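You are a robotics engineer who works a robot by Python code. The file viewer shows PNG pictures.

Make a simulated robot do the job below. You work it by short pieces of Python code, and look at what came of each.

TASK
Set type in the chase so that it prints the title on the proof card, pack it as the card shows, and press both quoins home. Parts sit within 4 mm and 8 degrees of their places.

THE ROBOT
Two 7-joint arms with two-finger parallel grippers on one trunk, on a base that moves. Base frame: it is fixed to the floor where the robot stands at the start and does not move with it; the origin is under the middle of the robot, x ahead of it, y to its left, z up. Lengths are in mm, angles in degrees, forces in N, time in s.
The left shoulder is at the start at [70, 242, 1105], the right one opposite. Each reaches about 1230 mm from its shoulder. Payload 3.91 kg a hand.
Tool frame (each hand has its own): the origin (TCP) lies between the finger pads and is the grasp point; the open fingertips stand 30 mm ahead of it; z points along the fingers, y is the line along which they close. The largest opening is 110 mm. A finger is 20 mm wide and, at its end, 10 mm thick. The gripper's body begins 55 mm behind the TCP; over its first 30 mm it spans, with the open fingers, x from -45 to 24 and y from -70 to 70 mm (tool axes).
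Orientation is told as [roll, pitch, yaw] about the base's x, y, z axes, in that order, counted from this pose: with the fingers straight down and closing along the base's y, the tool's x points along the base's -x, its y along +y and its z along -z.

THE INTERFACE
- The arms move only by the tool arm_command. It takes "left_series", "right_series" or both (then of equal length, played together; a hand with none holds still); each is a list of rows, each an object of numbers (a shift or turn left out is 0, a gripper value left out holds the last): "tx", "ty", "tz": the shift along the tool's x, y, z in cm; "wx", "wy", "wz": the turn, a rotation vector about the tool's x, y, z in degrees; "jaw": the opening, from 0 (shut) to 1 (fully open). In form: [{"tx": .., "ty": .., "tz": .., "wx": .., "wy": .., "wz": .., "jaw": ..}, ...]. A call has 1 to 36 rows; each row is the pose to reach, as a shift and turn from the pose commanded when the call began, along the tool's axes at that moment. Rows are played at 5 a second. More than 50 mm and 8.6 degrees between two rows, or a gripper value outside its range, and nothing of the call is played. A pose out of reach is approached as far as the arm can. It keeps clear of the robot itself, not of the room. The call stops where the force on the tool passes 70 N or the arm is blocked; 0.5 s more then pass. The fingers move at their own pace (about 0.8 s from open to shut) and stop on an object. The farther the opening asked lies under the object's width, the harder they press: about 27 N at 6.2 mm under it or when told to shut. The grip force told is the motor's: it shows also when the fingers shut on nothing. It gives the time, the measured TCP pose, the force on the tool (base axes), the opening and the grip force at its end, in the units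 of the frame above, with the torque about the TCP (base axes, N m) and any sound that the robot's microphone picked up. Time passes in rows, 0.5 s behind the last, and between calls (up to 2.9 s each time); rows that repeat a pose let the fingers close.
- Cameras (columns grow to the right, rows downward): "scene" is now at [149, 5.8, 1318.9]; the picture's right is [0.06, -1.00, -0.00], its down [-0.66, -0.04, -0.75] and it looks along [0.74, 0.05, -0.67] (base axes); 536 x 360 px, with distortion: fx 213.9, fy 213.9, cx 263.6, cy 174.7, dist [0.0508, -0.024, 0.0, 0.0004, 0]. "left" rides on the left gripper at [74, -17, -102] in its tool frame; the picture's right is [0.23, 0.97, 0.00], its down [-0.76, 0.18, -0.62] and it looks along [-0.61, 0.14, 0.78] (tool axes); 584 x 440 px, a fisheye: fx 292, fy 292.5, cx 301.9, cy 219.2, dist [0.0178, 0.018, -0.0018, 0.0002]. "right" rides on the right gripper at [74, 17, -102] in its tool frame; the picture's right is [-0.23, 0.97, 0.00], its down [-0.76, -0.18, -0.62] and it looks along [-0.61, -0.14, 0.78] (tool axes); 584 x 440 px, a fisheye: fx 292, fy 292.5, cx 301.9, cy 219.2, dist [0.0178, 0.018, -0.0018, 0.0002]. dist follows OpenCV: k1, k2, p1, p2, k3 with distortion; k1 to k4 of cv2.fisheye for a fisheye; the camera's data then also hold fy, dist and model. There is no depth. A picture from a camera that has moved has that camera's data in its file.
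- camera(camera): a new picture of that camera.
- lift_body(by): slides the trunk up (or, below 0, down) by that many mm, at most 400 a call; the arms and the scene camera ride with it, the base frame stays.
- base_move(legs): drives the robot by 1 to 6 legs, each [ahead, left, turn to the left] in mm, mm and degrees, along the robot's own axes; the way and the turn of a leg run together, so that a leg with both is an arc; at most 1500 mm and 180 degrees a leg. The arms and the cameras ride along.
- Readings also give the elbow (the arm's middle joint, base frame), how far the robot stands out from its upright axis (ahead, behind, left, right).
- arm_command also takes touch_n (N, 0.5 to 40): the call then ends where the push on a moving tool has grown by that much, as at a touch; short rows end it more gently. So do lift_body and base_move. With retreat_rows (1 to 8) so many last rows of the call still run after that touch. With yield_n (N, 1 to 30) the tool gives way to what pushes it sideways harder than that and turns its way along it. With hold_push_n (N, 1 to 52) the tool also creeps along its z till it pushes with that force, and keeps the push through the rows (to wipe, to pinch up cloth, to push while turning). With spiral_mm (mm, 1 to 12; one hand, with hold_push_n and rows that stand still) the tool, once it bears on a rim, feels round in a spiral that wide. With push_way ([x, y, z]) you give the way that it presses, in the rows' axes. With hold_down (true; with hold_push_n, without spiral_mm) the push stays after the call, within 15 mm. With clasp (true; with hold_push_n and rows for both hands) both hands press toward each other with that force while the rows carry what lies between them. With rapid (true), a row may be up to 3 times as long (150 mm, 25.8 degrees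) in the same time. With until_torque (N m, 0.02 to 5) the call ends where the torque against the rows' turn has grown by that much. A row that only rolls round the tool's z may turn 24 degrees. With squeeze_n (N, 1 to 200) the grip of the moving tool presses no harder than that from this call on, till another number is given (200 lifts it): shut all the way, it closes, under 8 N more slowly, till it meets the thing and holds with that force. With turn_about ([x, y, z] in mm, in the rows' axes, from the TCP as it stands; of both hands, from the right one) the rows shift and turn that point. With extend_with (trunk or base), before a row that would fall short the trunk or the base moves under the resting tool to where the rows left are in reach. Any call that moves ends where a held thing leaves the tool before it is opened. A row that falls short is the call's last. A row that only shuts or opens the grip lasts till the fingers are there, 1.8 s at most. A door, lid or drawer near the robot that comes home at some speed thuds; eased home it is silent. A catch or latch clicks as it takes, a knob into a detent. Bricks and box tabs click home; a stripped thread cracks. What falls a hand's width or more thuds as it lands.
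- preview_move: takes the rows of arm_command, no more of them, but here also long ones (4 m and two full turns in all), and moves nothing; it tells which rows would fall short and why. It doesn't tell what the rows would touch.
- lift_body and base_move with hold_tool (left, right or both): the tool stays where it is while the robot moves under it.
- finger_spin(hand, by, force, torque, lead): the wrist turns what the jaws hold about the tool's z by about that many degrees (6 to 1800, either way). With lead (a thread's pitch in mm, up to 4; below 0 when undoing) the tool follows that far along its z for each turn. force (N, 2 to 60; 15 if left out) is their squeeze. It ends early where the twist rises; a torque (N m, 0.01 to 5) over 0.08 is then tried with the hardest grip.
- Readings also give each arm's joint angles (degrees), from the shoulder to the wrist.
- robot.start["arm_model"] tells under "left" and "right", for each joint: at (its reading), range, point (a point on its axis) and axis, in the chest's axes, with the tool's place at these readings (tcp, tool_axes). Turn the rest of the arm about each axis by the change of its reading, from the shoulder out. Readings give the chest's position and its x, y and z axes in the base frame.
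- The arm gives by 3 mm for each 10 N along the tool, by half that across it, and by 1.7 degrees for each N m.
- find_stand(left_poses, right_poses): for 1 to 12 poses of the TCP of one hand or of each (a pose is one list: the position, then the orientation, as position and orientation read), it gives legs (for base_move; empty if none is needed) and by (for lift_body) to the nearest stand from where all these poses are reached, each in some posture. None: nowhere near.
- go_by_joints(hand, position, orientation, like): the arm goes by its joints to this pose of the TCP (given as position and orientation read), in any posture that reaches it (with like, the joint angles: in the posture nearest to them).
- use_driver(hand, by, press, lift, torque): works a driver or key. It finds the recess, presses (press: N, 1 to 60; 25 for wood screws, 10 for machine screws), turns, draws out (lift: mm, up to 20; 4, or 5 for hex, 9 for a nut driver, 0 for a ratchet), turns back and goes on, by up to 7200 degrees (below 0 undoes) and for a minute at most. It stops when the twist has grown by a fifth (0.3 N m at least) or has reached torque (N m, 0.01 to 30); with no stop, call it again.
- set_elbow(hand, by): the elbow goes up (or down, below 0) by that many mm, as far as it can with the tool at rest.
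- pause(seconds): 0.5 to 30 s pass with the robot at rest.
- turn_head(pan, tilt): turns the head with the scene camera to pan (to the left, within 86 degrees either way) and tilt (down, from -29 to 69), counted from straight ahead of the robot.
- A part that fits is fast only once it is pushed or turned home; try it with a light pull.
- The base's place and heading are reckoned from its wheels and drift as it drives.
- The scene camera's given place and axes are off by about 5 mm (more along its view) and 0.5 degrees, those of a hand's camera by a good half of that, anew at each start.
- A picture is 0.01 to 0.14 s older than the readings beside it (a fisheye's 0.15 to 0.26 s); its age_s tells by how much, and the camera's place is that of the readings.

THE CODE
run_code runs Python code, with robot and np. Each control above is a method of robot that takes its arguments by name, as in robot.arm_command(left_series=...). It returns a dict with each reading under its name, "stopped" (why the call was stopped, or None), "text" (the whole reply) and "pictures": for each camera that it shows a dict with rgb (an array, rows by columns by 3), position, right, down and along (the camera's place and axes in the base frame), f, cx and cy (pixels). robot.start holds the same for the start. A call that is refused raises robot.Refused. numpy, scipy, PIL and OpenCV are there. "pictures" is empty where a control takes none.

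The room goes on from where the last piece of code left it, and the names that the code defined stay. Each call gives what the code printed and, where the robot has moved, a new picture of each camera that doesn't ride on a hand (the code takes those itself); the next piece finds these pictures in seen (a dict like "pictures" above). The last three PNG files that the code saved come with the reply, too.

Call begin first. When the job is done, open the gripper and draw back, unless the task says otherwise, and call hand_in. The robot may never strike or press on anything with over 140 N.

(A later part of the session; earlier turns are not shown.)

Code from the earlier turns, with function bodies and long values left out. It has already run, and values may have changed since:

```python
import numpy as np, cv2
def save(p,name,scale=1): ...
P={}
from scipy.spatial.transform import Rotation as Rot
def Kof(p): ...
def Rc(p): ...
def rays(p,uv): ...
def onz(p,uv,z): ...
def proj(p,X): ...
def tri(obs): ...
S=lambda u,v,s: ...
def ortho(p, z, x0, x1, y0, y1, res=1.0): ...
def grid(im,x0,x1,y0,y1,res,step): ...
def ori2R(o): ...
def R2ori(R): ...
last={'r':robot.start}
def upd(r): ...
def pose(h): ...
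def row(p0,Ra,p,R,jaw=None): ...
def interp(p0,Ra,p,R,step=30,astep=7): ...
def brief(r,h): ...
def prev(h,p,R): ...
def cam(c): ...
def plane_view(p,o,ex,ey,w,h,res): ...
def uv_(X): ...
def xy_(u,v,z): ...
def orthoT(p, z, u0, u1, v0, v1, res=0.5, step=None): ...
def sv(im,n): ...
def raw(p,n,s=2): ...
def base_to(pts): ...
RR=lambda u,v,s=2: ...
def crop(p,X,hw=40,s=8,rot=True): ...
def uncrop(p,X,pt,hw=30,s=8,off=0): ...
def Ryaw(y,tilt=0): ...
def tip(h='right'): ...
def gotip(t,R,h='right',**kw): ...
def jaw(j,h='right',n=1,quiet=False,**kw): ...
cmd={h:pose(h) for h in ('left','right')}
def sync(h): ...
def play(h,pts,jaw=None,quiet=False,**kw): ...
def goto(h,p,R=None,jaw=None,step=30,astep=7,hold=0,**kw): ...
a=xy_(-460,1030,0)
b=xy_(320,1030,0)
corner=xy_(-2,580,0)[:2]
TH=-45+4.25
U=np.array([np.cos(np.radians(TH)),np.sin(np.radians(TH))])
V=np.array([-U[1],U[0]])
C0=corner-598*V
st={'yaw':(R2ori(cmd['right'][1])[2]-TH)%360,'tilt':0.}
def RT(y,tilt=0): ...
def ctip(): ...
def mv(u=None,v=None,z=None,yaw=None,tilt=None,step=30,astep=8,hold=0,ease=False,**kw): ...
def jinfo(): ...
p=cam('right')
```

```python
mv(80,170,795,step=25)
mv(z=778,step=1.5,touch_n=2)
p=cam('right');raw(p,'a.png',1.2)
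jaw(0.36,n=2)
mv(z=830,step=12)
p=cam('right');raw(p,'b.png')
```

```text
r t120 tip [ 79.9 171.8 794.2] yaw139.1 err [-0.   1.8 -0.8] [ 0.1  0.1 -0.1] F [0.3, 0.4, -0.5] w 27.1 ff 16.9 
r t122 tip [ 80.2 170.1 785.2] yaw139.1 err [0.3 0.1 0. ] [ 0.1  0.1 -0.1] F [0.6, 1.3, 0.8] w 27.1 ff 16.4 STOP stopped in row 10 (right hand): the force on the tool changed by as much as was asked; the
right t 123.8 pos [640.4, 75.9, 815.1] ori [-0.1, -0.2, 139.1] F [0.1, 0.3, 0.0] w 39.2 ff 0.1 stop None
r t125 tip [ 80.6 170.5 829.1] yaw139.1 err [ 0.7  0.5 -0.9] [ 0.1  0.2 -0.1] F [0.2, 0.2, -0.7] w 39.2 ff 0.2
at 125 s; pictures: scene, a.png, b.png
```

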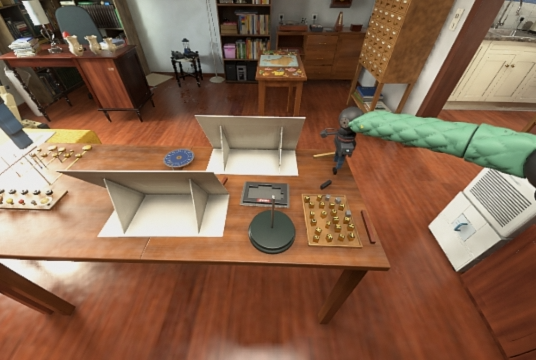

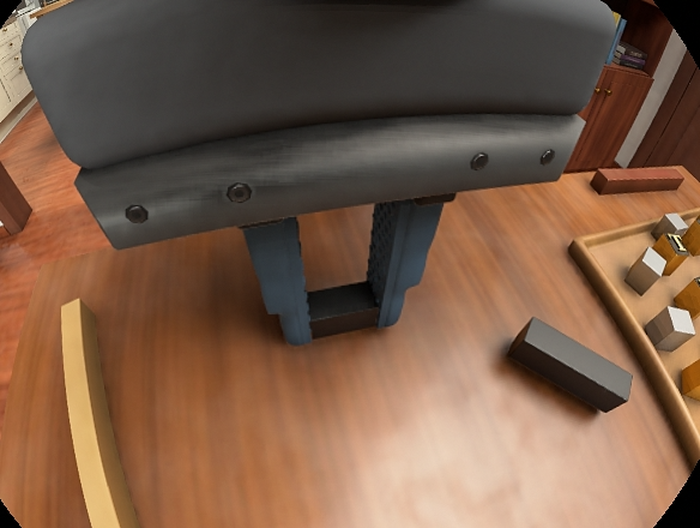

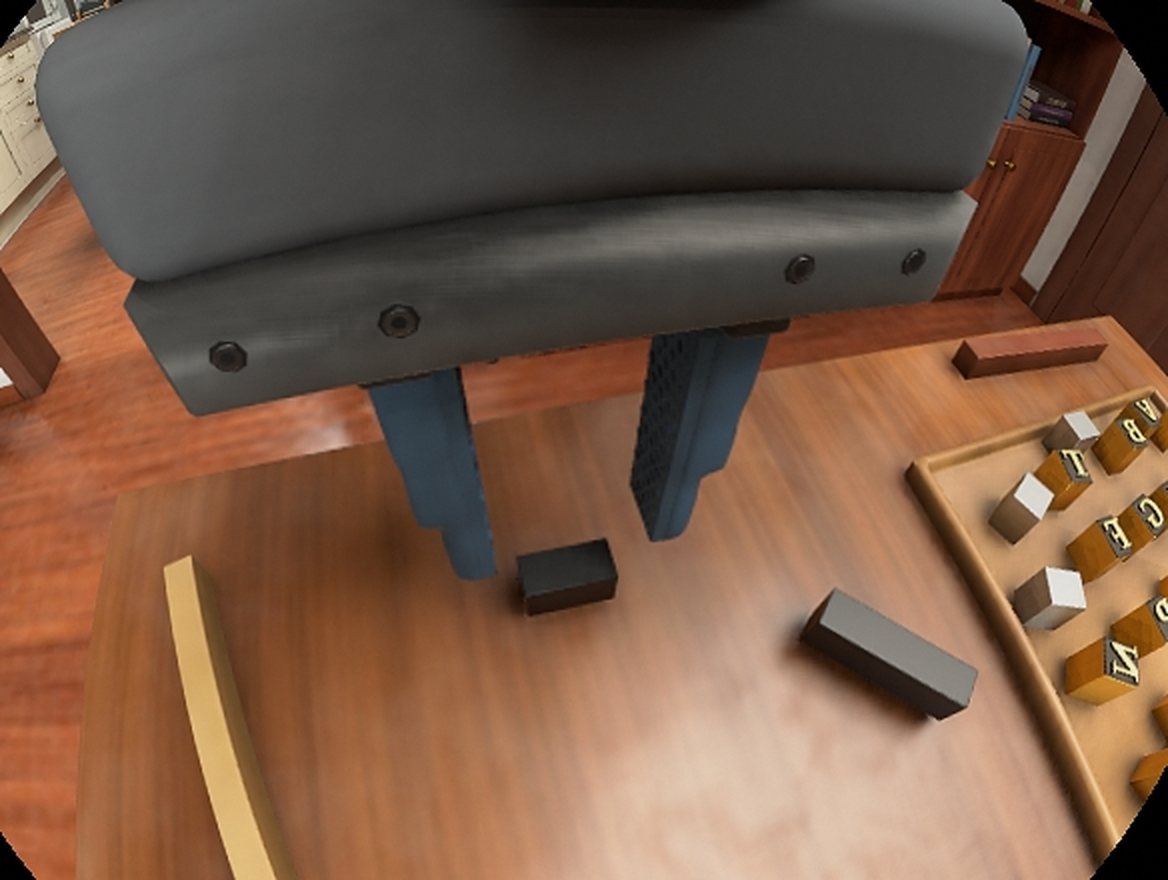

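```python
def shot():
    p=dict(cam('right')); p['tcp'],p['Rt']=pose('right'); p['cmd']=cmd['right']; p['w']=last['r']['right_grip_width']; p['t']=last['r']['t']; return p
CAL=[]
mv(z=880,jaw=1.0)
for (u,v,z,y) in [(150,430,880,180),(150,430,880,135),(150,430,900,90),(150,430,880,45),(130,400,850,90),(140,450,850,150),(150,430,940,200),(150,430,880,225),(150,430,880,270),(150,430,900,305),(140,410,850,250)]:
    t=mv(u,v,z,y,preview=True)
    if 'short' in t: print(y,t);continue
    mv(u,v,z,y,hold=1);jinfo()
    CAL.append(shot())
sv(orthoT(CAL[0],806,50,260,300,560,0.25,50),'a.png')
sv(orthoT(CAL[2],806,50,260,300,560,0.25,50),'b.png')
raw(CAL[5],'c.png')
```

```text
r t126 tip [ 80.3 171.4 878.5] yaw139.1 err [ 0.5  1.4 -1.5] [ 0.3  0.2 -0.2] F [0.1, -0.7, 1.2] w 109.9 ff 0.1 
r t128 tip [151.9 431.5 877.3] yaw139.1 err [ 2.   1.5 -2.7] [ 0.2  0.2 -0.1] F [-0.2, -0.1, -0.1] w 109.9 ff 0.0 
joints [82.5, 57.6, -96.4, 123.9, -101.0, 81.8, -20.5] elbow [-296.3  648.6 1183.5] chest z 1227.2
r t130 tip [150.4 431.8 878.2] yaw93.9 err [ 0.4  1.7 -1.8] [ 0.1 -0.2 -0.4] F [0.7, 0.1, 0.3] w 109.9 ff 0.0 
joints [80.3, 57.8, -93.7, 123.8, -101.1, 82.9, 24.1] elbow [-298.   651.7 1172.2] chest z 1227.0
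r t132 tip [150.8 431.5 897. ] yaw49.0 err [ 0.9  1.4 -3. ] [ 0.3  0.1 -0.2] F [0.8, -0.1, 0.0] w 109.9 ff 0.1 
joints [80.9, 58.0, -91.7, 124.4, -99.5, 85.1, 69.1] elbow [-301.2  649.7 1171.4] chest z 1222.5
r t133 tip [151.6 430.4 879.1] yaw4.2 err [ 1.7  0.3 -0.9] [ 0.2  0.  -0. ] F [-0.3, -0.3, 0.1] w 109.9 ff 0.1 
joints [78.1, 58.0, -91.0, 123.9, -101.6, 84.3, 113.4] elbow [-297.8  653.6 1156.8] chest z 1223.8
r t135 tip [131.6 399.1 848.5] yaw49.3 err [ 1.6 -1.1 -1.5] [ 0.3 -0.1  0.1] F [0.4, 0.5, 0.1] w 109.9 ff 0.0 
joints [78.7, 57.8, -94.1, 119.1, -102.1, 81.0, 64.3] elbow [-300.3  652.4 1158.4] chest z 1222.4
r t137 tip [140.4 449.7 848.5] yaw109.2 err [ 0.5 -0.2 -1.5] [-0.1  0.2 -0. ] F [-0.4, 0.0, -0.5] w 109.9 ff 0.1 
joints [81.6, 59.4, -98.4, 125.7, -103.3, 79.8, 9.8] elbow [-304.4  660.1 1167. ] chest z 1219.0
r t140 tip [151.3 430.3 939.1] yaw159.2 err [ 1.3  0.4 -0.9] [-0.2  0.2 -0. ] F [0.5, 0.3, 0.4] w 109.9 ff 0.2 
joints [90.5, 58.4, -96.9, 125.4, -94.0, 84.4, -40.8] elbow [-300.6  647.2 1213.1] chest z 1212.6
r t141 tip [152.3 430.3 878.6] yaw-175.9 err [ 2.2  0.2 -1.4] [ 0.  -0.3 -0.1] F [0.3, -0.2, 0.5] w 109.9 ff 0.0 
joints [86.3, 57.8, -99.1, 124.1, -98.7, 80.7, -65.7] elbow [-298.   645.7 1185.4] chest z 1211.3
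r t143 tip [151.  431.6 877.8] yaw-130.8 err [ 1.1  1.5 -2.2] [ 0.2  0.1 -0. ] F [-0.9, 0.3, 0.2] w 109.9 ff 0.1 
joints [88.1, 57.6, -101.3, 124.2, -98.4, 79.9, -110.6] elbow [-297.4  647.3 1199.1] chest z 1212.2
r t144 tip [150.1 429.9 900.1] yaw-95.7 err [ 0.2 -0.2  0.1] [ 0.1 -0.   0. ] F [0.3, 0.4, -1.1] w 109.9 ff 0.0 
joints [91.3, 57.7, -102.7, 124.6, -96.4, 80.0, -145.7] elbow [-298.1  644.2 1212.1] chest z 1212.7
r t146 tip [141.1 410.6 848.9] yaw-150.7 err [ 1.2  0.7 -1.1] [-0.   0.2  0. ] F [0.9, -0.2, -0.2] w 109.9 ff 0.1 
joints [86.6, 57.0, -102.6, 120.9, -100.2, 77.5, -92.7] elbow [-292.9  638.1 1187.1] chest z 1212.3
at 146 s; pictures: scene, a.png, b.png, c.png
```

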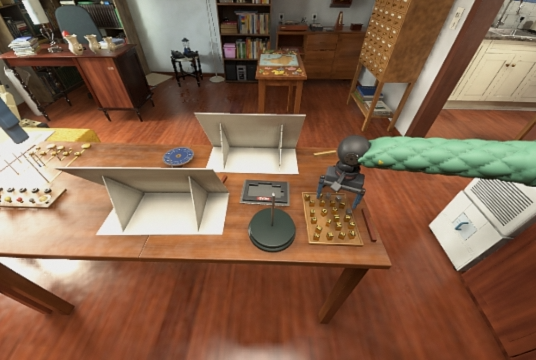

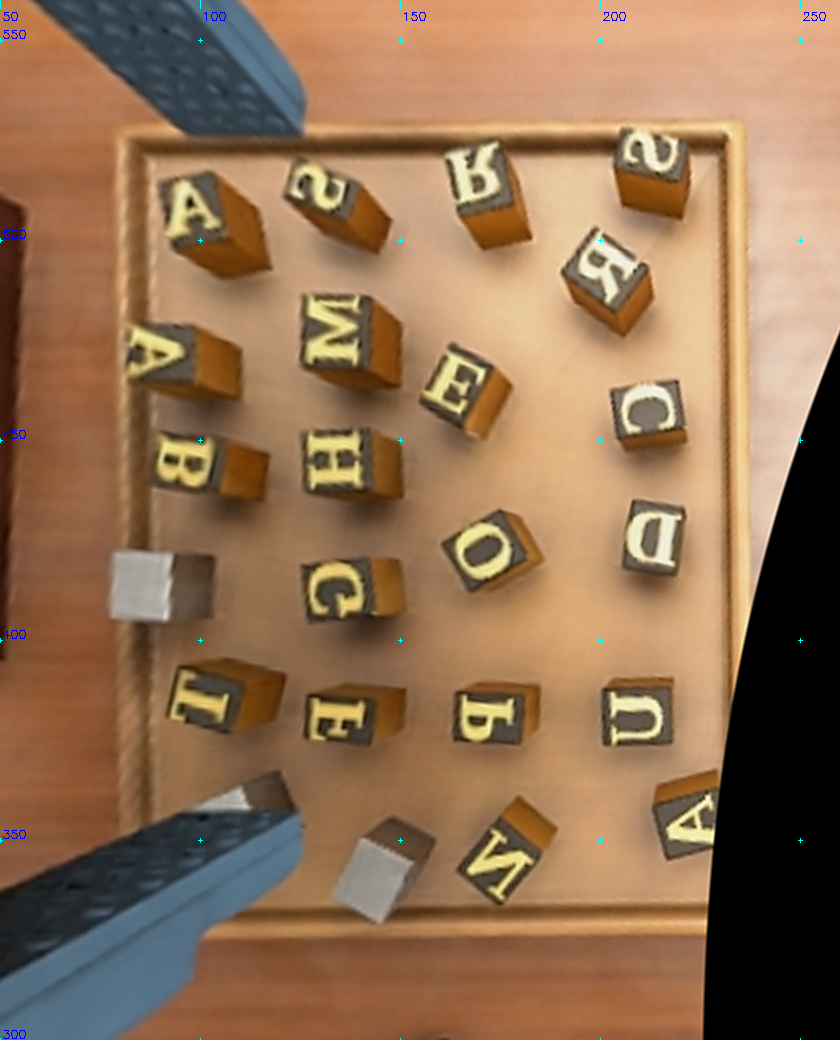

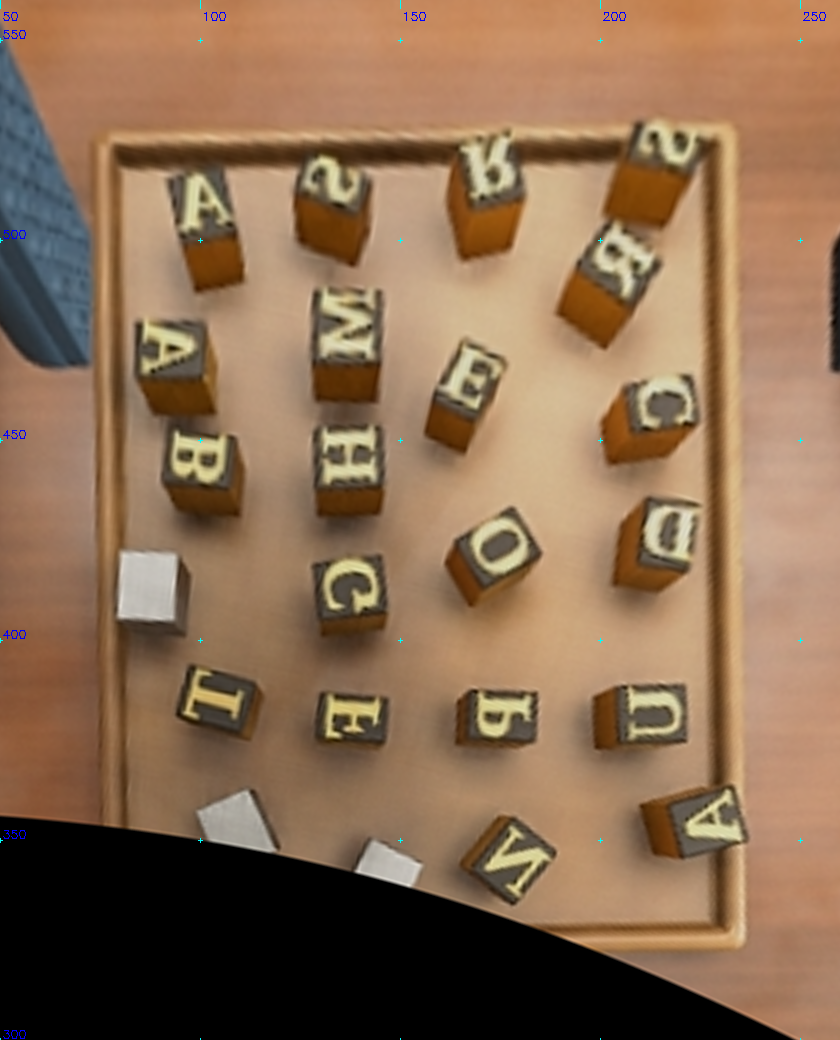

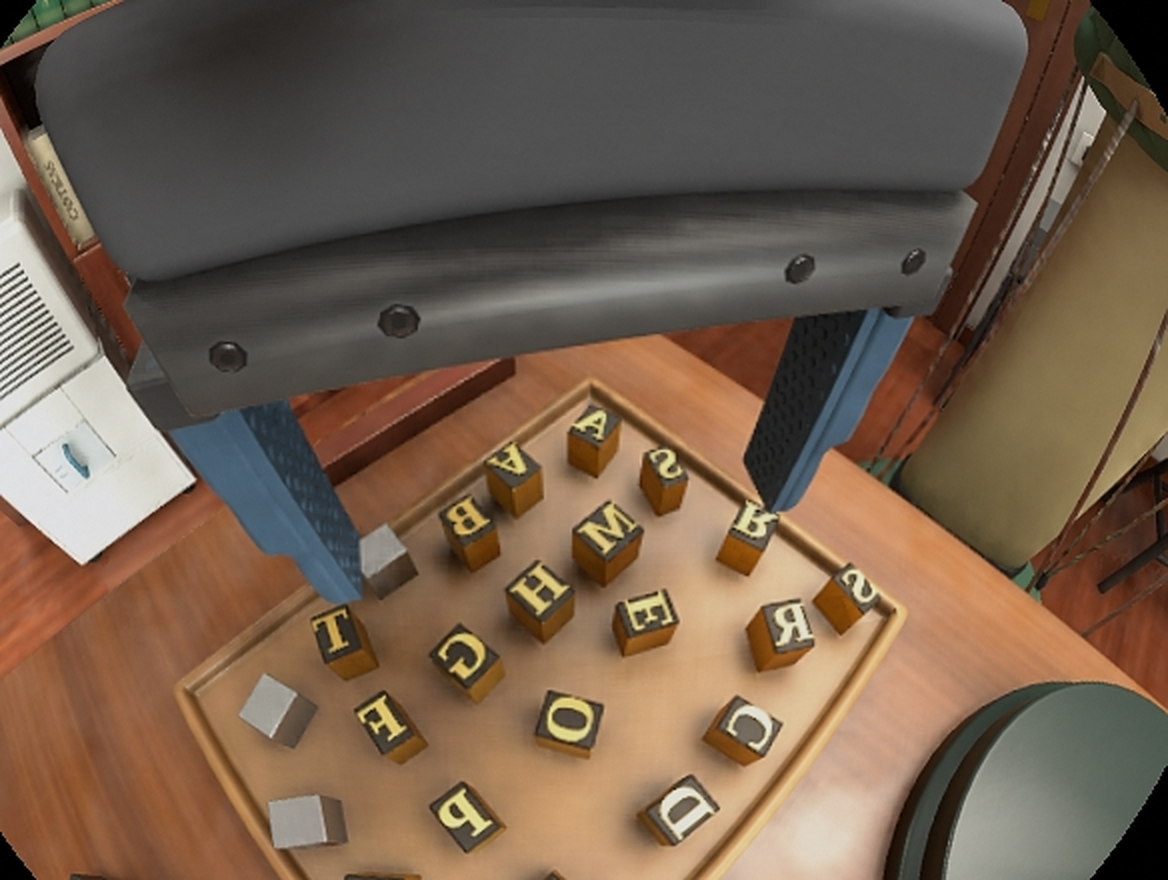

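```python
from scipy.optimize import least_squares
LET={'A1':(98,508),'S1':(130,513),'R1':(169,516),'S2':(213,521),'R2':(201,493),'A2':(90,472),'M':(133,477),'E':(164,463),'C':(212,457),'B':(97,444),'H':(134,445),'G':(134,412),'O':(171,423),'D':(214,425),'T':(101,386),'F':(135,380),'P':(172,381),'U':(209,381),'N':(175,343),'A3':(226,355)}
he0_t=np.mean([p['Rt'].T@(p['position']-p['tcp']) for p in CAL],0)
he0_R=Rot.from_matrix([p['Rt'].T@Rc(p) for p in CAL]).mean().as_matrix()
print(he0_t,np.std([p['Rt'].T@(p['position']-p['tcp']) for p in CAL],0)*10)
HE={'t':he0_t.copy(),'R':he0_R.copy()}
def withpose(p,tcp=None,Rt=None,he=None):
    he=he or HE; q=dict(p); tcp=p['tcp'] if tcp is None else tcp; Rt=p['Rt'] if Rt is None else Rt
    q['tcp']=tcp;q['Rt']=Rt
    q['position']=tcp+Rt@he['t']; M=Rt@he['R']; q['right'],q['down'],q['along']=M[:,0],M[:,1],M[:,2]; return q
def patch(p,u,v,z,hw,res=0.2,ang=0):
    n=int(round(hw/res)); g=np.arange(-n,n+1)*res
    A,B=np.meshgrid(g,-g); c,s=np.cos(np.radians(ang)),np.sin(np.radians(ang))
    A,B=c*A-s*B+u,s*A+c*B+v
    W=np.c_[C0+A.reshape(-1,1)*U+B.reshape(-1,1)*V,np.full(A.size,z)]
    uv=proj(p,W).reshape(A.shape+(2,)).astype(np.float32)
    return cv2.remap(p['rgb'],uv[...,0],uv[...,1],cv2.INTER_CUBIC)
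def gray(im): return im[...,:2].astype(np.float32).mean(2)
def match(img,tpl,mask=None):
    r=cv2.matchTemplate(img,tpl,cv2.TM_CCOEFF_NORMED,mask=mask); r=np.nan_to_num(r,nan=-1,posinf=-1,neginf=-1)
    y,x=np.unravel_index(np.argmax(r),r.shape); dx=dy=0
    if 0<x<r.shape[1]-1: dx=0.5*(r[y,x-1]-r[y,x+1])/(r[y,x-1]-2*r[y,x]+r[y,x+1]-1e-9)
    if 0<y<r.shape[0]-1: dy=0.5*(r[y-1,x]-r[y+1,x])/(r[y-1,x]-2*r[y,x]+r[y+1,x]-1e-9)
    return x+dx-(r.shape[1]-1)/2,y+dy-(r.shape[0]-1)/2,r[y,x]
def disk(n,r):
    g=np.arange(n)-(n-1)/2; return (np.hypot(*np.meshgrid(g,g))<=r).astype(np.float32)
views=[withpose(p) for p in CAL]
PTS={k:np.array([*v,806.]) for k,v in LET.items()}
TPL={k:gray(patch(views[0] if k!='A3' else views[2],*PTS[k],7)) for k in PTS}
def observe(views,srch=7,thr=0.8):
    obs=[]
    for i,p in enumerate(views):
        for k,X in PTS.items():
            dx,dy,s=match(gray(patch(p,*X,7+srch)),TPL[k],disk(71,35))
            if s>thr: obs.append((i,k,proj(p,xy_(X[0]+dx*.2,X[1]-dy*.2,X[2]))[0],s))
    return obs
def BA(obs,sp=1.0,sa=0.2):
    keys=list(PTS);n=len(CAL)
    def unpack(x):
        he={'t':he0_t+x[:3],'R':Rot.from_rotvec(x[3:6],degrees=True).as_matrix()@he0_R}
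        d=x[6:6+6*n].reshape(n,6)
        vs=[withpose(p,p['tcp']+e[:3],Rot.from_rotvec(e[3:],degrees=True).as_matrix()@p['Rt'],he) for p,e in zip(CAL,d)]
        return he,d,vs,x[6+6*n:].reshape(-1,3)
    by=[([keys.index(o[1]) for o in obs if o[0]==i],np.array([o[2] for o in obs if o[0]==i])) for i in range(n)]
    def f(x):
        he,d,vs,X=unpack(x); W=np.c_[C0+X[:,:1]*U+X[:,1:2]*V,X[:,2]]
        r=[((proj(vs[i],W[idx])-uv)/0.3).ravel() for i,(idx,uv) in enumerate(by) if len(idx)]
        return np.concatenate(r+[x[:3]/3,x[3:6]/0.4,(d[:,:3]/sp).ravel(),(d[:,3:]/sa).ravel(),(X[:,2]-X[:,2].mean())/0.3])
    x0=np.r_[np.zeros(6+6*n),np.array([PTS[k] for k in keys]).ravel()]
    s=least_squares(f,x0,loss='soft_l1',f_scale=2,max_nfev=30)
    he,d,vs,X=unpack(s.x); m=2*len(obs)
    print('rms px',np.sqrt(np.mean((s.fun[:m]*0.3)**2)),'median',np.median(np.abs(s.fun[:m]))*0.3,'he',s.x[:6].round(2).tolist(),'z',X[:,2].mean())
    return he,d,vs,{k:X[i] for i,k in enumerate(keys)}
obs=observe(views);print(len(obs))
he,d,views,PTS=BA(obs)
print(d.round(2).tolist())
```

```text
[  73.5   17.3 -101.3] [7.2 9.8 9.8]
194
rms px 0.07728751774526896 median 0.04269150873987826 he [2.08, 1.32, 0.11, 0.02, 0.02, -0.14] z 801.9421249917598
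[[0.55, -0.48, 0.57, -0.09, 0.09, 0.15], [-0.22, -1.41, -0.43, -0.01, 0.02, 4.69], [-0.28, -0.55, -0.3, -0.01, 0.02, -0.01], [-1.37, 1.15, -0.32, 0.01, 0.08, 0.24], [3.35, 2.44, 2.34, -0.01, -0.09, -4.76], [1.15, -0.4, -0.39, 0.0, -0.02, -0.6], [-0.33, -0.55, 1.79, -0.05, 0.03, 0.14], [-0.83, 0.95, -1.32, 0.1, 0.05, 0.13], [-0.82, 0.6, 0.43, -0.03, 0.01, -3.52], [0.4, -0.19, -1.11, 0.0, 0.06, 0.17], [-0.16, -0.78, -0.33, 0.02, -0.01, 0.0]]
at 146 s; pictures: none, as the robot has not moved
```

```python
print([round(p['age_s'],2) for p in CAL])
def shot(wait=0.5):
    if wait: upd(robot.pause(seconds=wait))
    p=dict(cam('right')); p['tcp'],p['Rt']=pose('right'); p['cmd']=cmd['right']; p['w']=last['r']['right_grip_width']; p['t']=last['r']['t']
    p['campos']=np.array(p['position']);p['camR']=Rc(p)
    return p
for p in CAL: p['campos']=np.array(p['position']);p['camR']=Rc(p)
CAL0=CAL;CAL=[p for i,p in enumerate(CAL0) if i not in (1,4,5,8)]
for (u,v,z,y) in [(150,430,850,270),(160,430,850,225),(150,430,830,180),(150,430,850,135),(150,430,850,90),(150,430,860,45),(150,430,880,5),(150,430,960,90),(150,430,1000,180)]:
    t=mv(u,v,z,y,preview=True)
    if 'short' in t: print(y,t);continue
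    mv(u,v,z,y,hold=1,quiet=True)
    CAL.append(shot())
HE=he
views=[withpose(p) for p in CAL]
TPL={k:gray(patch(views[0] if k!='A3' else views[1],*PTS[k],7)) for k in PTS}
obs=observe(views);print(len(obs))
he,d,views,PTS=BA(obs,0.8,0.15);HE=he
for p,q in zip(CAL,views):
    ang=lambda A,B:Rot.from_matrix(A@B.T).as_rotvec(degrees=True).round(2).tolist()
    print('seen-read',uv_(q['tcp'])-uv_(p['tcp']),'seen-camread',uv_(q['position'])-uv_(p['campos']),'seen-cmd',uv_(q['tcp'])-uv_(p['cmd'][0]),ang(q['Rt'],p['Rt']),ang(q['Rt'],p['cmd'][1]))
```

```text
[0.24, 0.23, 0.24, 0.25, 0.24, 0.25, 0.26, 0.23, 0.26, 0.24, 0.26]
298
rms px 0.0688658906294818 median 0.040961615455280764 he [1.65, 1.51, 0.02, 0.03, 0.06, 0.12] z 804.3976755043553
seen-read [ 0.9 -0.1  1.4] seen-camread [ 2.4 -1.   0.4] seen-cmd [ 2.9  1.5 -1.3] [-0.06, 0.07, 0.03] [0.13, 0.3, -0.12]
seen-read [ 0.6 -0.2  0.4] seen-camread [-2.4 -1.7 -0.8] seen-cmd [ 1.6  1.2 -2.6] [0.0, -0.02, -0.11] [0.35, 0.08, -0.36]
seen-read [-1.   0.3  0.5] seen-camread [-1.9 -1.2  0.5] seen-cmd [ 0.7  0.7 -0.4] [0.01, 0.03, 0.13] [0.21, 0.04, 0.08]
seen-read [ 0.3 -0.8  2.1] seen-camread [ 2.4 -2.3  1.9] seen-cmd [ 1.6 -0.4  1.2] [-0.05, 0.03, 0.02] [-0.2, 0.19, -0.03]
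seen-read [-1.  -0.  -0.5] seen-camread [1.8 0.7 0.9] seen-cmd [ 1.2  0.2 -1.9] [0.06, 0.04, 0.02] [0.08, -0.26, -0.13]
seen-read [ 1.1 -0.1 -0.4] seen-camread [-0.2  1.9  0.9] seen-cmd [ 1.3 -0.3 -0.3] [-0.05, -0.01, 0.06] [0.05, -0.02, 0.11]
seen-read [ 0.8 -0.8  0.7] seen-camread [1.8 0.7 1.4] seen-cmd [ 2.  -0.1 -0.4] [-0.01, -0.05, -0.11] [-0.02, 0.17, -0.06]
seen-read [-0.7 -0.  -0.1] seen-camread [ 2.   0.9 -1.1] seen-cmd [ 1.5  1.1 -0.8] [0.03, -0.02, -0.04] [0.15, 0.28, 0.01]
seen-read [-0.   1.5 -1.3] seen-camread [ 2.6  0.7 -0.6] seen-cmd [ 1.3  1.3 -1.8] [0.06, -0.02, 0.01] [0.15, 0.08, 0.16]
seen-read [-0.2  0.2  0.3] seen-camread [ 1.3 -2.2 -0.2] seen-cmd [ 1.4  0.8 -1.5] [0.07, 0.01, 0.02] [0.27, 0.09, -0.13]
seen-read [-0.7  0.4 -0.4] seen-camread [ 0.9 -2.1  0.2] seen-cmd [ 1.   0.5 -1.2] [-0.04, 0.03, 0.05] [0.27, -0.14, -0.0]
seen-read [-0.4 -0.7 -0.1] seen-camread [-1.7 -2.4 -0.4] seen-cmd [ 1.8  0.6 -1.9] [-0.02, 0.01, 0.08] [0.32, 0.11, 0.03]
seen-read [ 0.5 -0.2 -0.8] seen-camread [-2.1  1.   0.5] seen-cmd [ 0.7  0.6 -1.2] [-0.03, -0.03, -0.16] [0.16, 0.18, -0.21]
seen-read [ 0.3 -0.3  0.1] seen-camread [-1.9  0.5 -0.5] seen-cmd [ 0.3  0.8 -1.2] [-0.01, 0.03, -0.0] [-0.01, 0.03, -0.05]
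seen-read [-0.6  0.1 -0.5] seen-camread [-1.5 -1.7  0.3] seen-cmd [ 2.6  0.4 -1.9] [0.06, 0.06, -0.04] [0.05, 0.2, -0.19]
seen-read [ 0.2  0.6 -0.9] seen-camread [ 1.8 -1.6  0.6] seen-cmd [ 2.3  0.5 -1.2] [0.06, -0.07, 0.0] [-0.04, 0.28, -0.14]
at 167 s; pictures: scene
```

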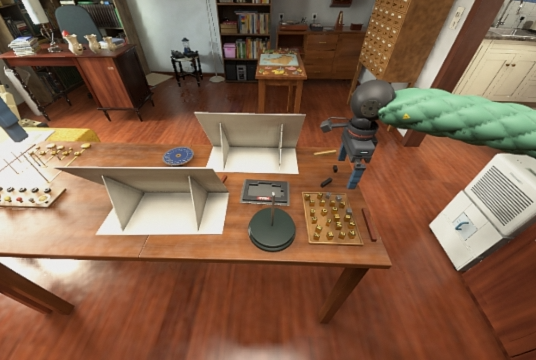

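```python
TRAYV=views;TRAYC=CAL
CH=[]
mv(150,400,1000,180,quiet=True)
mv(300,330,1000,150,quiet=True)
for (u,v,z,y) in [(390,325,930,180),(390,325,850,180),(390,335,850,135),(390,345,850,90),(390,325,850,45)]:
    t=mv(u,v,z,y,preview=True)
    if 'short' in t: print(y,t);continue
    mv(u,v,z,y,hold=1);jinfo()
    CH.append(withpose(shot()))
raw(CH[1],'a.png');raw(CH[3],'b.png')
sv(orthoT(CH[3],795,280,510,240,410,0.2,50),'c.png')
```

```text
r t171 tip [390.2 325.6 925.9] yaw139.4 err [ 0.2  0.6 -4.1] [-0.1  0.1  0.1] F [-0.1, -0.9, 0.2] w 109.9 ff 0.0 
joints [85.2, 29.8, -89.5, 104.4, -95.0, 88.9, -13.5] elbow [ -92.8  482.2 1165.4] chest z 1201.5
r t173 tip [391.9 325.6 849.1] yaw139.3 err [ 1.9  0.6 -0.9] [-0.1  0.1  0. ] F [-0.7, -0.2, -0.1] w 109.9 ff 0.1 
joints [80.7, 29.1, -92.7, 102.7, -100.1, 84.4, -13.8] elbow [ -87.1  489.5 1128.2] chest z 1206.7
r t175 tip [390.4 334.8 848. ] yaw94.1 err [ 0.6 -0.  -2. ] [-0.   0.4 -0.1] F [0.7, -0.4, -0.5] w 109.9 ff 0.1 
joints [78.3, 29.5, -90.0, 104.1, -102.0, 86.8, 32.0] elbow [ -89.4  491.1 1109.1] chest z 1206.7
r t177 tip [389.1 344.2 847.1] yaw49.4 err [-0.8 -0.8 -2.9] [0.2 0.2 0.1] F [0.3, 0.6, 0.1] w 109.9 ff 0.1 
joints [75.6, 29.8, -87.2, 105.2, -103.5, 88.9, 77.0] elbow [ -91.4  500.8 1089.9] chest z 1208.8
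r t180 tip [390.2 326.1 847.1] yaw4.0 err [ 0.1  1.  -2.9] [ 0.  -0.2 -0.2] F [0.6, 0.1, -0.2] w 109.9 ff 0.1 
joints [73.3, 29.1, -83.7, 102.6, -104.8, 90.9, 119.8] elbow [ -85.1  501.5 1072.9] chest z 1208.7
at 180 s; pictures: scene, a.png, b.png, c.png
```

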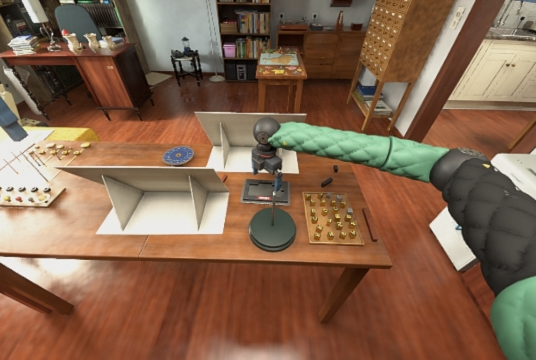

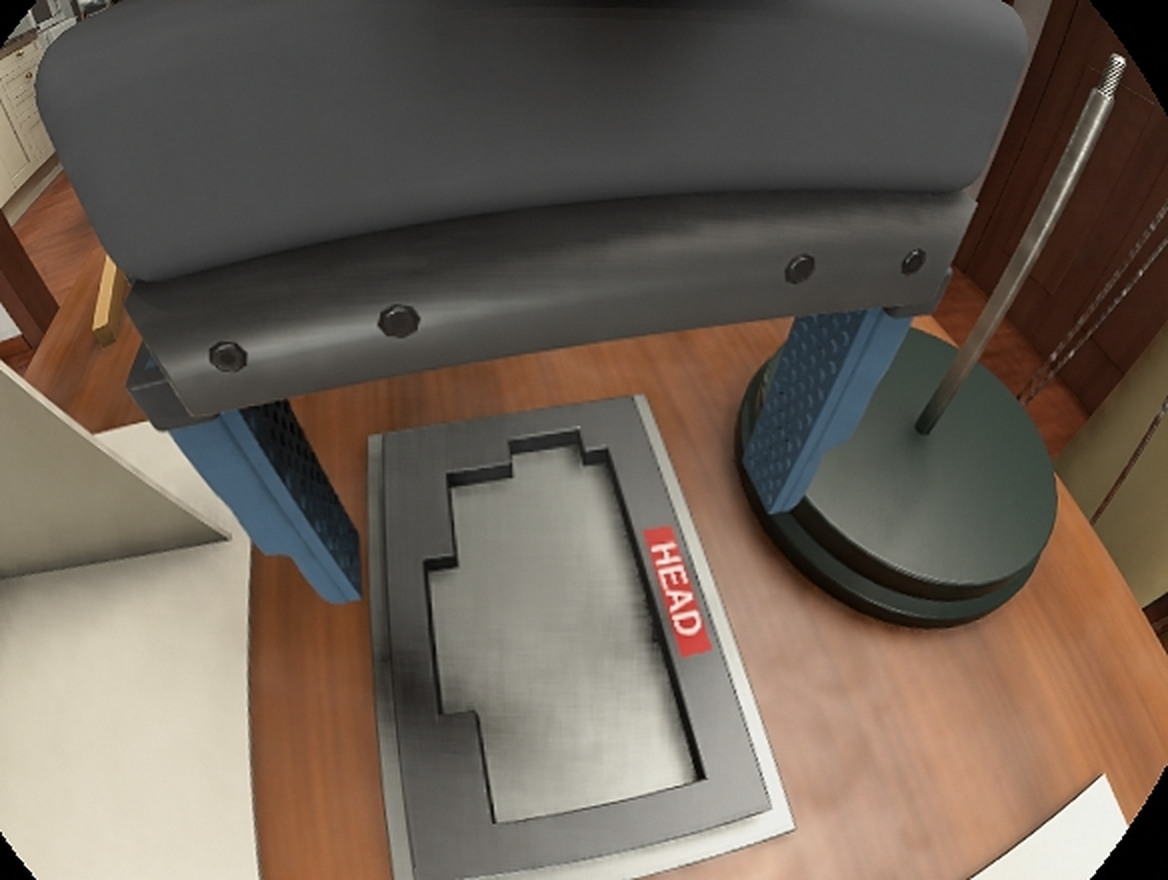

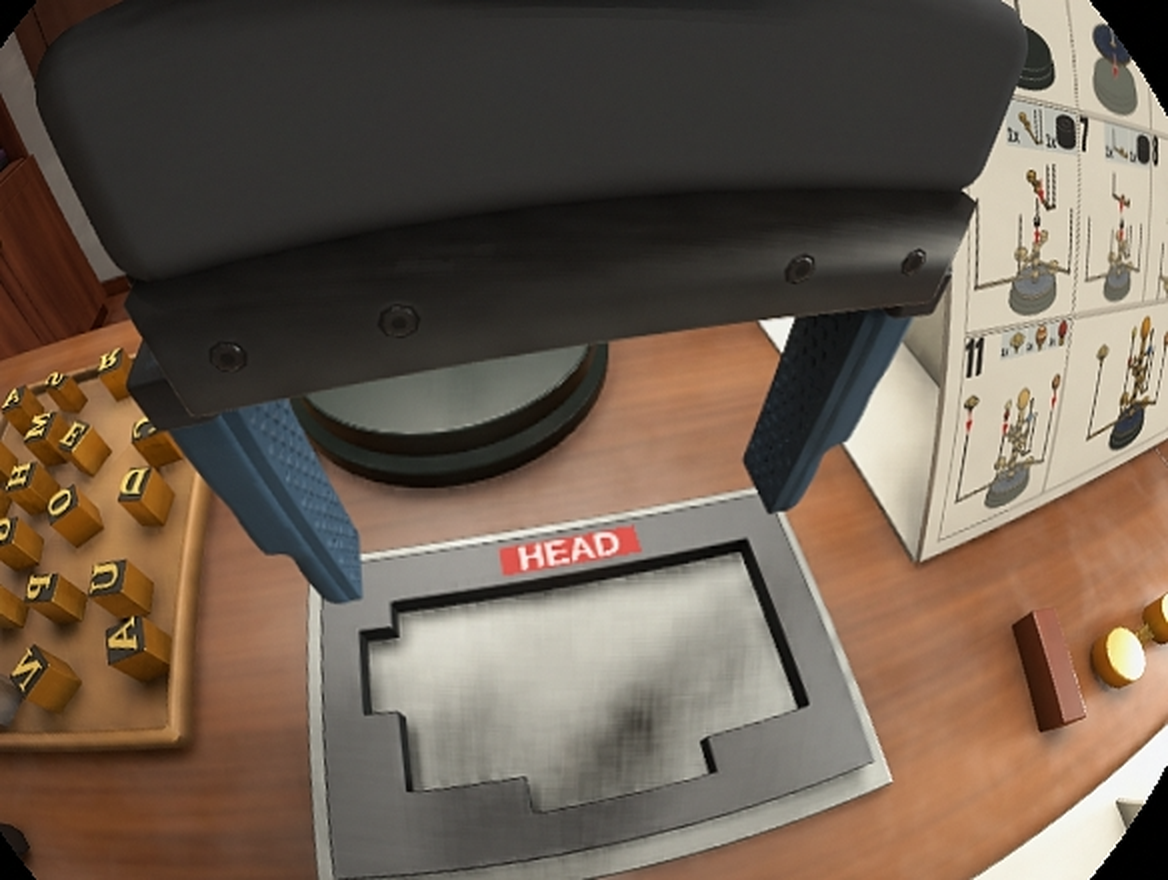

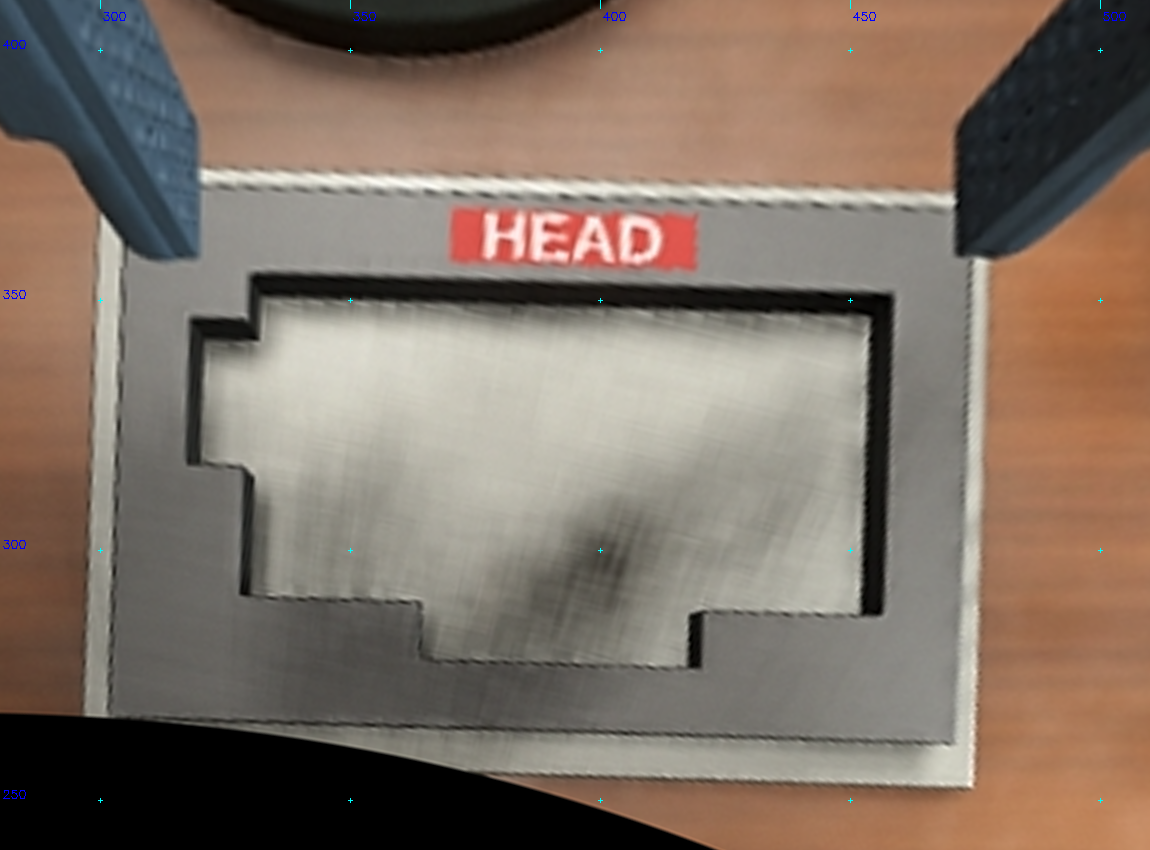

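```python
from scipy.ndimage import map_coordinates, gaussian_filter, gaussian_filter1d
mv(390,325,850,180,hold=1)
r=upd(robot.set_elbow(hand='right',by=120));jinfo()
for (u,v,z,y) in [(400,320,830,180),(390,310,850,215)]:
    mv(u,v,z,y,hold=1);jinfo()
    CH.append(withpose(shot()))
for a,b in [((705,780),(747,540)),((495,824),(808,706)),((607,449),(392,603)),((447,474),(408,792)),((700,777),(742,553)),((795,829),None),((646,393),None),((772,808),None)]:
    if b: 
        X,e=tri([(CH[1],RR(*a)),(CH[3],RR(*b))]);print(uv_(X),e)
    else: print(uv_(onz(CH[1],RR(*a),783)),uv_(onz(CH[1],RR(*a),793)))
raw(CH[5],'a.png')
```

```text
r t184 tip [390.3 326.4 847.1] yaw139.3 err [ 0.5  1.4 -2.9] [0.1 0.2 0. ] F [1.4, -0.1, 0.2] w 109.9 ff 0.2 
joints [96.2, 26.2, -112.2, 102.8, -89.2, 69.7, -12.5] elbow [ -61.2  474.6 1248.7] chest z 1205.9
r t186 tip [399.7 320.1 827.5] yaw139.1 err [-0.2  0.1 -2.5] [ 0.1  0.2 -0.1] F [0.2, -0.3, 0.1] w 109.9 ff 0.0 
joints [94.6, 24.8, -112.5, 100.8, -90.2, 68.9, -12.6] elbow [ -51.7  465.3 1231.5] chest z 1206.3
r t188 tip [391.8 309.9 848.9] yaw174.4 err [ 1.8 -0.1 -1.1] [ 0.1 -0.   0.1] F [-0.2, 0.8, 0.4] w 109.9 ff 0.1 
joints [95.8, 25.8, -111.5, 100.6, -88.6, 70.2, -49.5] elbow [ -58.7  471.6 1241.3] chest z 1204.2
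[461.2 353.5 789. ] [0.4, 0.4]
[458.5 287.4 789. ] [0.2, 0.2]
[329.3 357.2 791. ] [0.5, 0.5]
[327.6 291.6 792.1] [0.5, 0.5]
[459.9 352.8 782.4] [1.5, 1.5]
[486.8 378.9 783. ] [485.8 375.3 793. ]
[295.7 386.7 783. ] [304.4 382.6 793. ]
[477.3 373.8 783. ] [476.7 370.4 793. ]
at 189 s; pictures: scene, a.png
```

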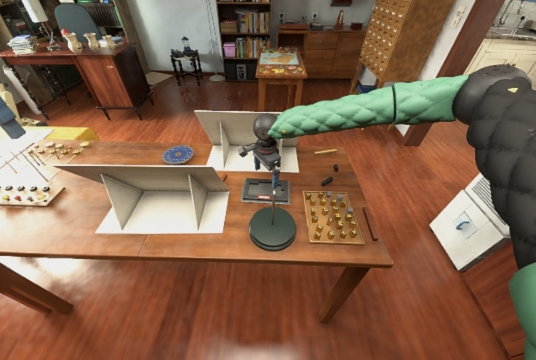

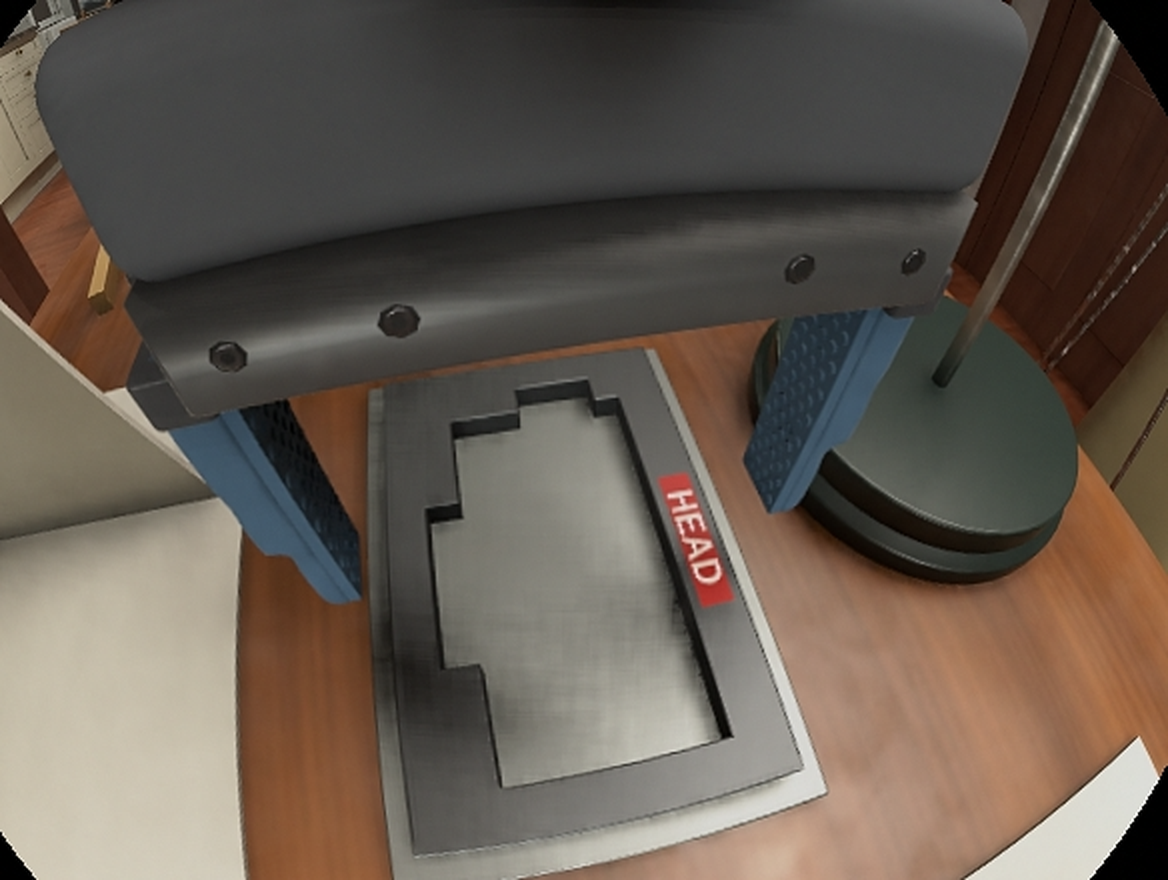

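```python
CM=dict(ou=461.,ov=353.3,ang=-1.85,zt=790.5,zf=782.5,L=131.7,H=65.8,n1=9.5,n2=39.,d1=12.5,m1=37.,m2=94.,d2=12.3,fr=16.,fh=19.5,fl=158.,ff=92.,pr=24.5,ph=26.,pl=166.,pf=100.,l1=40.5,l2=91.,l3=3.8,l4=15.)
def ch2t(a,b,z,M=None):
    M=M or CM; c,s=np.cos(np.radians(M['ang'])),np.sin(np.radians(M['ang']))
    return np.stack(np.broadcast_arrays(M['ou']+c*a-s*b,M['ov']+s*a+c*b,z),-1).astype(float)
def t2w(X):
    X=np.asarray(X,float); return np.concatenate([C0+X[...,:1]*U+X[...,1:2]*V,X[...,2:]],-1)
def t2ch(X):
    X=np.asarray(X,float);c,s=np.cos(np.radians(CM['ang'])),np.sin(np.radians(CM['ang']))
    du,dv=X[...,0]-CM['ou'],X[...,1]-CM['ov']; return np.stack([c*du+s*dv,-s*du+c*dv,X[...,2]],-1)
def inner(M):
    L,H=M['L'],M['H']
    return [(0,0),(-L,0),(-L,-M['n1']),(-L-M['d1'],-M['n1']),(-L-M['d1'],-M['n2']),(-L,-M['n2']),(-L,-H),(-M['m2'],-H),(-M['m2'],-H-M['d2']),(-M['m1'],-H-M['d2']),(-M['m1'],-H),(0,-H)]
def rect(r,h,l,f): return [(r,h),(-l,h),(-l,-f),(r,-f)]
def segs(M):
    out=[]
    for kind,poly,z in [('in',inner(M),M['zt']),('bot',inner(M),M['zf']),('out',rect(M['fr'],M['fh'],M['fl'],M['ff']),M['zt']),('pl',rect(M['pr'],M['ph'],M['pl'],M['pf']),M['zf']),('lab',rect(-M['l1'],M['l4'],M['l2'],-M['l3']),M['zt'])]:
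        for i in range(len(poly)):
            out.append((kind,np.array([*poly[i],z]),np.array([*poly[(i+1)%len(poly)],z])))
    return out
def segw(M):
    S_=segs(M);A=np.array([s[1] for s in S_]);B=np.array([s[2] for s in S_])
    return t2w(ch2t(A[:,0],A[:,1],A[:,2],M)),t2w(ch2t(B[:,0],B[:,1],B[:,2],M))
def hit_box(o,X,c,R,half):
    oo=R.T@(o-c);dd=(X-o)@R
    with np.errstate(all='ignore'):
        t1=(-half-oo)/dd;t2=(half-oo)/dd
    lo=np.minimum(t1,t2).max(1);hi=np.maximum(t1,t2).min(1)
    return (lo<hi)&(lo<1)&(hi>0)
OCC=[]  # world boxes (c,R,half)
def occluded(p,X,extra=(),m=1.5):
    o=np.array(p['position']);R=p['Rt'];t=p['tcp'];w=p['w']/2
    bx=[(t+R@np.array([0,s*(w+5),15]),R,np.array([10.5,6,15.])) for s in(1,-1)]+[(t+R@np.array([0,s*(w+9),-25]),R,np.array([11,10,37.])) for s in(1,-1)]+[(t+R@np.array([-10,0,-80]),R,np.array([37,80,27.]))]
    oc=np.zeros(len(X),bool)
    for c,Rb,h in bx+list(OCC)+list(extra): oc|=hit_box(o,X,c,Rb,h+m)
    return oc
def edge_obs(p,M,srch=3.,extra=(),kinds=('in','bot','out','pl','lab')):
    img=p['rgb'].astype(np.float32); g=img[...,1]; red=img[...,0]-img[...,1]; blue=img[...,2]
    A,B=segw(M);S_=segs(M);o=np.array(p['position']);out=[]
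    for j,(kind,_,_) in enumerate(S_):
        if kind not in kinds: continue
        a,b=A[j],B[j];l=np.linalg.norm(b-a);t=(b-a)/l;nin=np.array([-t[1],t[0],0])  # into the polygon
        s=np.arange(2.5,l-2.4,3.)/l
        if not len(s): continue
        X=a+s[:,None]*(b-a); side=(o-X)@nin/(o[2]-X[:,2])*8   # visible wall width in mm (inner walls if >0)
        uv=proj(p,X);tt=proj(p,X+t*.5)-uv;tt/=np.linalg.norm(tt,axis=1)[:,None]
        nn=np.c_[-tt[:,1],tt[:,0]];nn*=np.sign(((proj(p,X+nin*.5)-uv)*nn).sum(1))[:,None]
        ok=(uv[:,0]>6)&(uv[:,0]<577)&(uv[:,1]>6)&(uv[:,1]<433)&~occluded(p,X,extra)
        if kind=='in': ok&=(side>1.5)|(side<-0.3);pol=np.where(side>0,-1,1);ch=g
        elif kind=='bot': ok&=side>1.8;pol=np.ones(len(s));ch=g
        elif kind=='out': ok&=(side>0.3)|(side<-1.5);pol=np.where(side>0,-1,1);ch=g
        elif kind=='pl': ok&=side>0.3;pol=np.ones(len(s));ch=blue
        else: pol=np.ones(len(s));ch=red
        ds=np.arange(-srch-1,srch+1.01,0.25)
        for i in np.where(ok)[0]:
            q=uv[i]+ds[:,None,None]*nn[i]+np.arange(-2,2.1,1)[None,:,None]*tt[i]
            pr=map_coordinates(ch,[q[...,1],q[...,0]],order=1).mean(1)
            gr=gaussian_filter1d(pr,2.5,order=1)*4*pol[i];k=np.argmax(gr[4:-4])+4
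            if gr[k]<6 or k in(4,len(ds)-5): continue
            dk=0.5*(gr[k-1]-gr[k+1])/(gr[k-1]-2*gr[k]+gr[k+1]-1e-9)
            out.append((j,s[i],*(uv[i]+(ds[k]+dk*.25)*nn[i]),*nn[i]))
    return np.array(out)
def edge_res(p,AB,ob):
    A,B=AB;j=ob[:,0].astype(int);X=A[j]+ob[:,1:2]*(B[j]-A[j])
    return ((proj(p,X)-ob[:,2:4])*ob[:,4:6]).sum(1)
def shifted(p,e): return withpose(p,p['tcp']+e[:3],Rot.from_rotvec(e[3:],degrees=True).as_matrix()@p['Rt'])
keys=list(CM);dv=np.zeros((len(CH),6))
for it,sr in enumerate((5,4,2.5,2)):
    OB=[edge_obs(shifted(p,e),CM,sr) for p,e in zip(CH,dv)]
    m0=np.array([CM[k] for k in keys])
    def f(x):
        M=dict(zip(keys,x[:len(keys)]));d=x[len(keys):].reshape(-1,6);AB=segw(M)
        r=np.concatenate([edge_res(shifted(p,e),AB,ob)/0.3 for p,e,ob in zip(CH,d,OB)])
        r=np.sign(r)*np.sqrt(2*np.log1p(r*r/2))
        return np.r_[r,(d[:,:3]/0.65).ravel(),(d[:,3:]/0.06).ravel(),(x[:len(keys)]-m0)/5]
    s=least_squares(f,np.r_[m0,dv.ravel()],max_nfev=25)
    CM=dict(zip(keys,s.x[:len(keys)]));dv=s.x[len(keys):].reshape(-1,6)
    rr=np.concatenate([edge_res(shifted(p,e),segw(CM),ob) for p,e,ob in zip(CH,dv,OB)]);print(len(rr),np.median(np.abs(rr)).round(3))
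print({k:round(float(v),2) for k,v in CM.items()});print(dv.round(2).tolist())
CHV=[shifted(p,e) for p,e in zip(CH,dv)]
def draw(p,lines,box=None,s=3,pts=None):
    im=cv2.resize(p['rgb'],None,fx=s,fy=s,interpolation=cv2.INTER_CUBIC)
    for a,b,col in lines:
        q=(proj(p,a+np.linspace(0,1,12)[:,None]*(b-a))+.5)*s-.5
        cv2.polylines(im,[np.round(q*16).astype(np.int32)],False,col,1,cv2.LINE_AA,4)
    if pts is not None:
        for q in pts: cv2.circle(im,tuple(np.round(((q+.5)*s-.5)*16).astype(int).tolist()),20,(255,0,255),-1,cv2.LINE_AA,4)
    if box: im=im[box[2]*s:box[3]*s,box[0]*s:box[1]*s]
    return im[::-1,::-1].copy()
def chlines(): return [(a,b,(0,255,0)) for a,b in zip(*segw(CM))]
sv(draw(CHV[5],chlines(),(130,430,0,290),4,OB[5][:,2:4]),'a.png')
sv(draw(CHV[3],chlines(),(120,450,0,230),4,OB[3][:,2:4]),'b.png')
```

```text
3235 0.136
3227 0.137
3213 0.134
3206 0.135
{'ou': 460.42, 'ov': 353.12, 'ang': -1.91, 'zt': 792.97, 'zf': 782.15, 'L': 130.57, 'H': 65.49, 'n1': 9.56, 'n2': 38.87, 'd1': 11.79, 'm1': 36.74, 'm2': 93.81, 'd2': 11.74, 'fr': 15.91, 'fh': 18.0, 'fl': 156.69, 'ff': 91.85, 'pr': 25.24, 'ph': 26.85, 'pl': 165.74, 'pf': 100.51, 'l1': 40.4, 'l2': 90.31, 'l3': 3.15, 'l4': 14.73}
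[[-0.58, -0.23, 0.3, -0.1, -0.05, 0.01], [-0.23, 0.07, -0.79, 0.04, -0.15, 0.01], [-0.09, -0.08, -0.33, -0.0, -0.27, -0.02], [0.52, -0.27, 0.61, 0.17, -0.14, -0.08], [-0.62, -0.88, 0.87, 0.24, 0.05, 0.06], [0.89, 0.7, -0.38, 0.01, -0.11, -0.02], [0.12, 0.69, -0.28, 0.04, 0.14, 0.03]]
at 189 s; pictures: a.png, b.png
```

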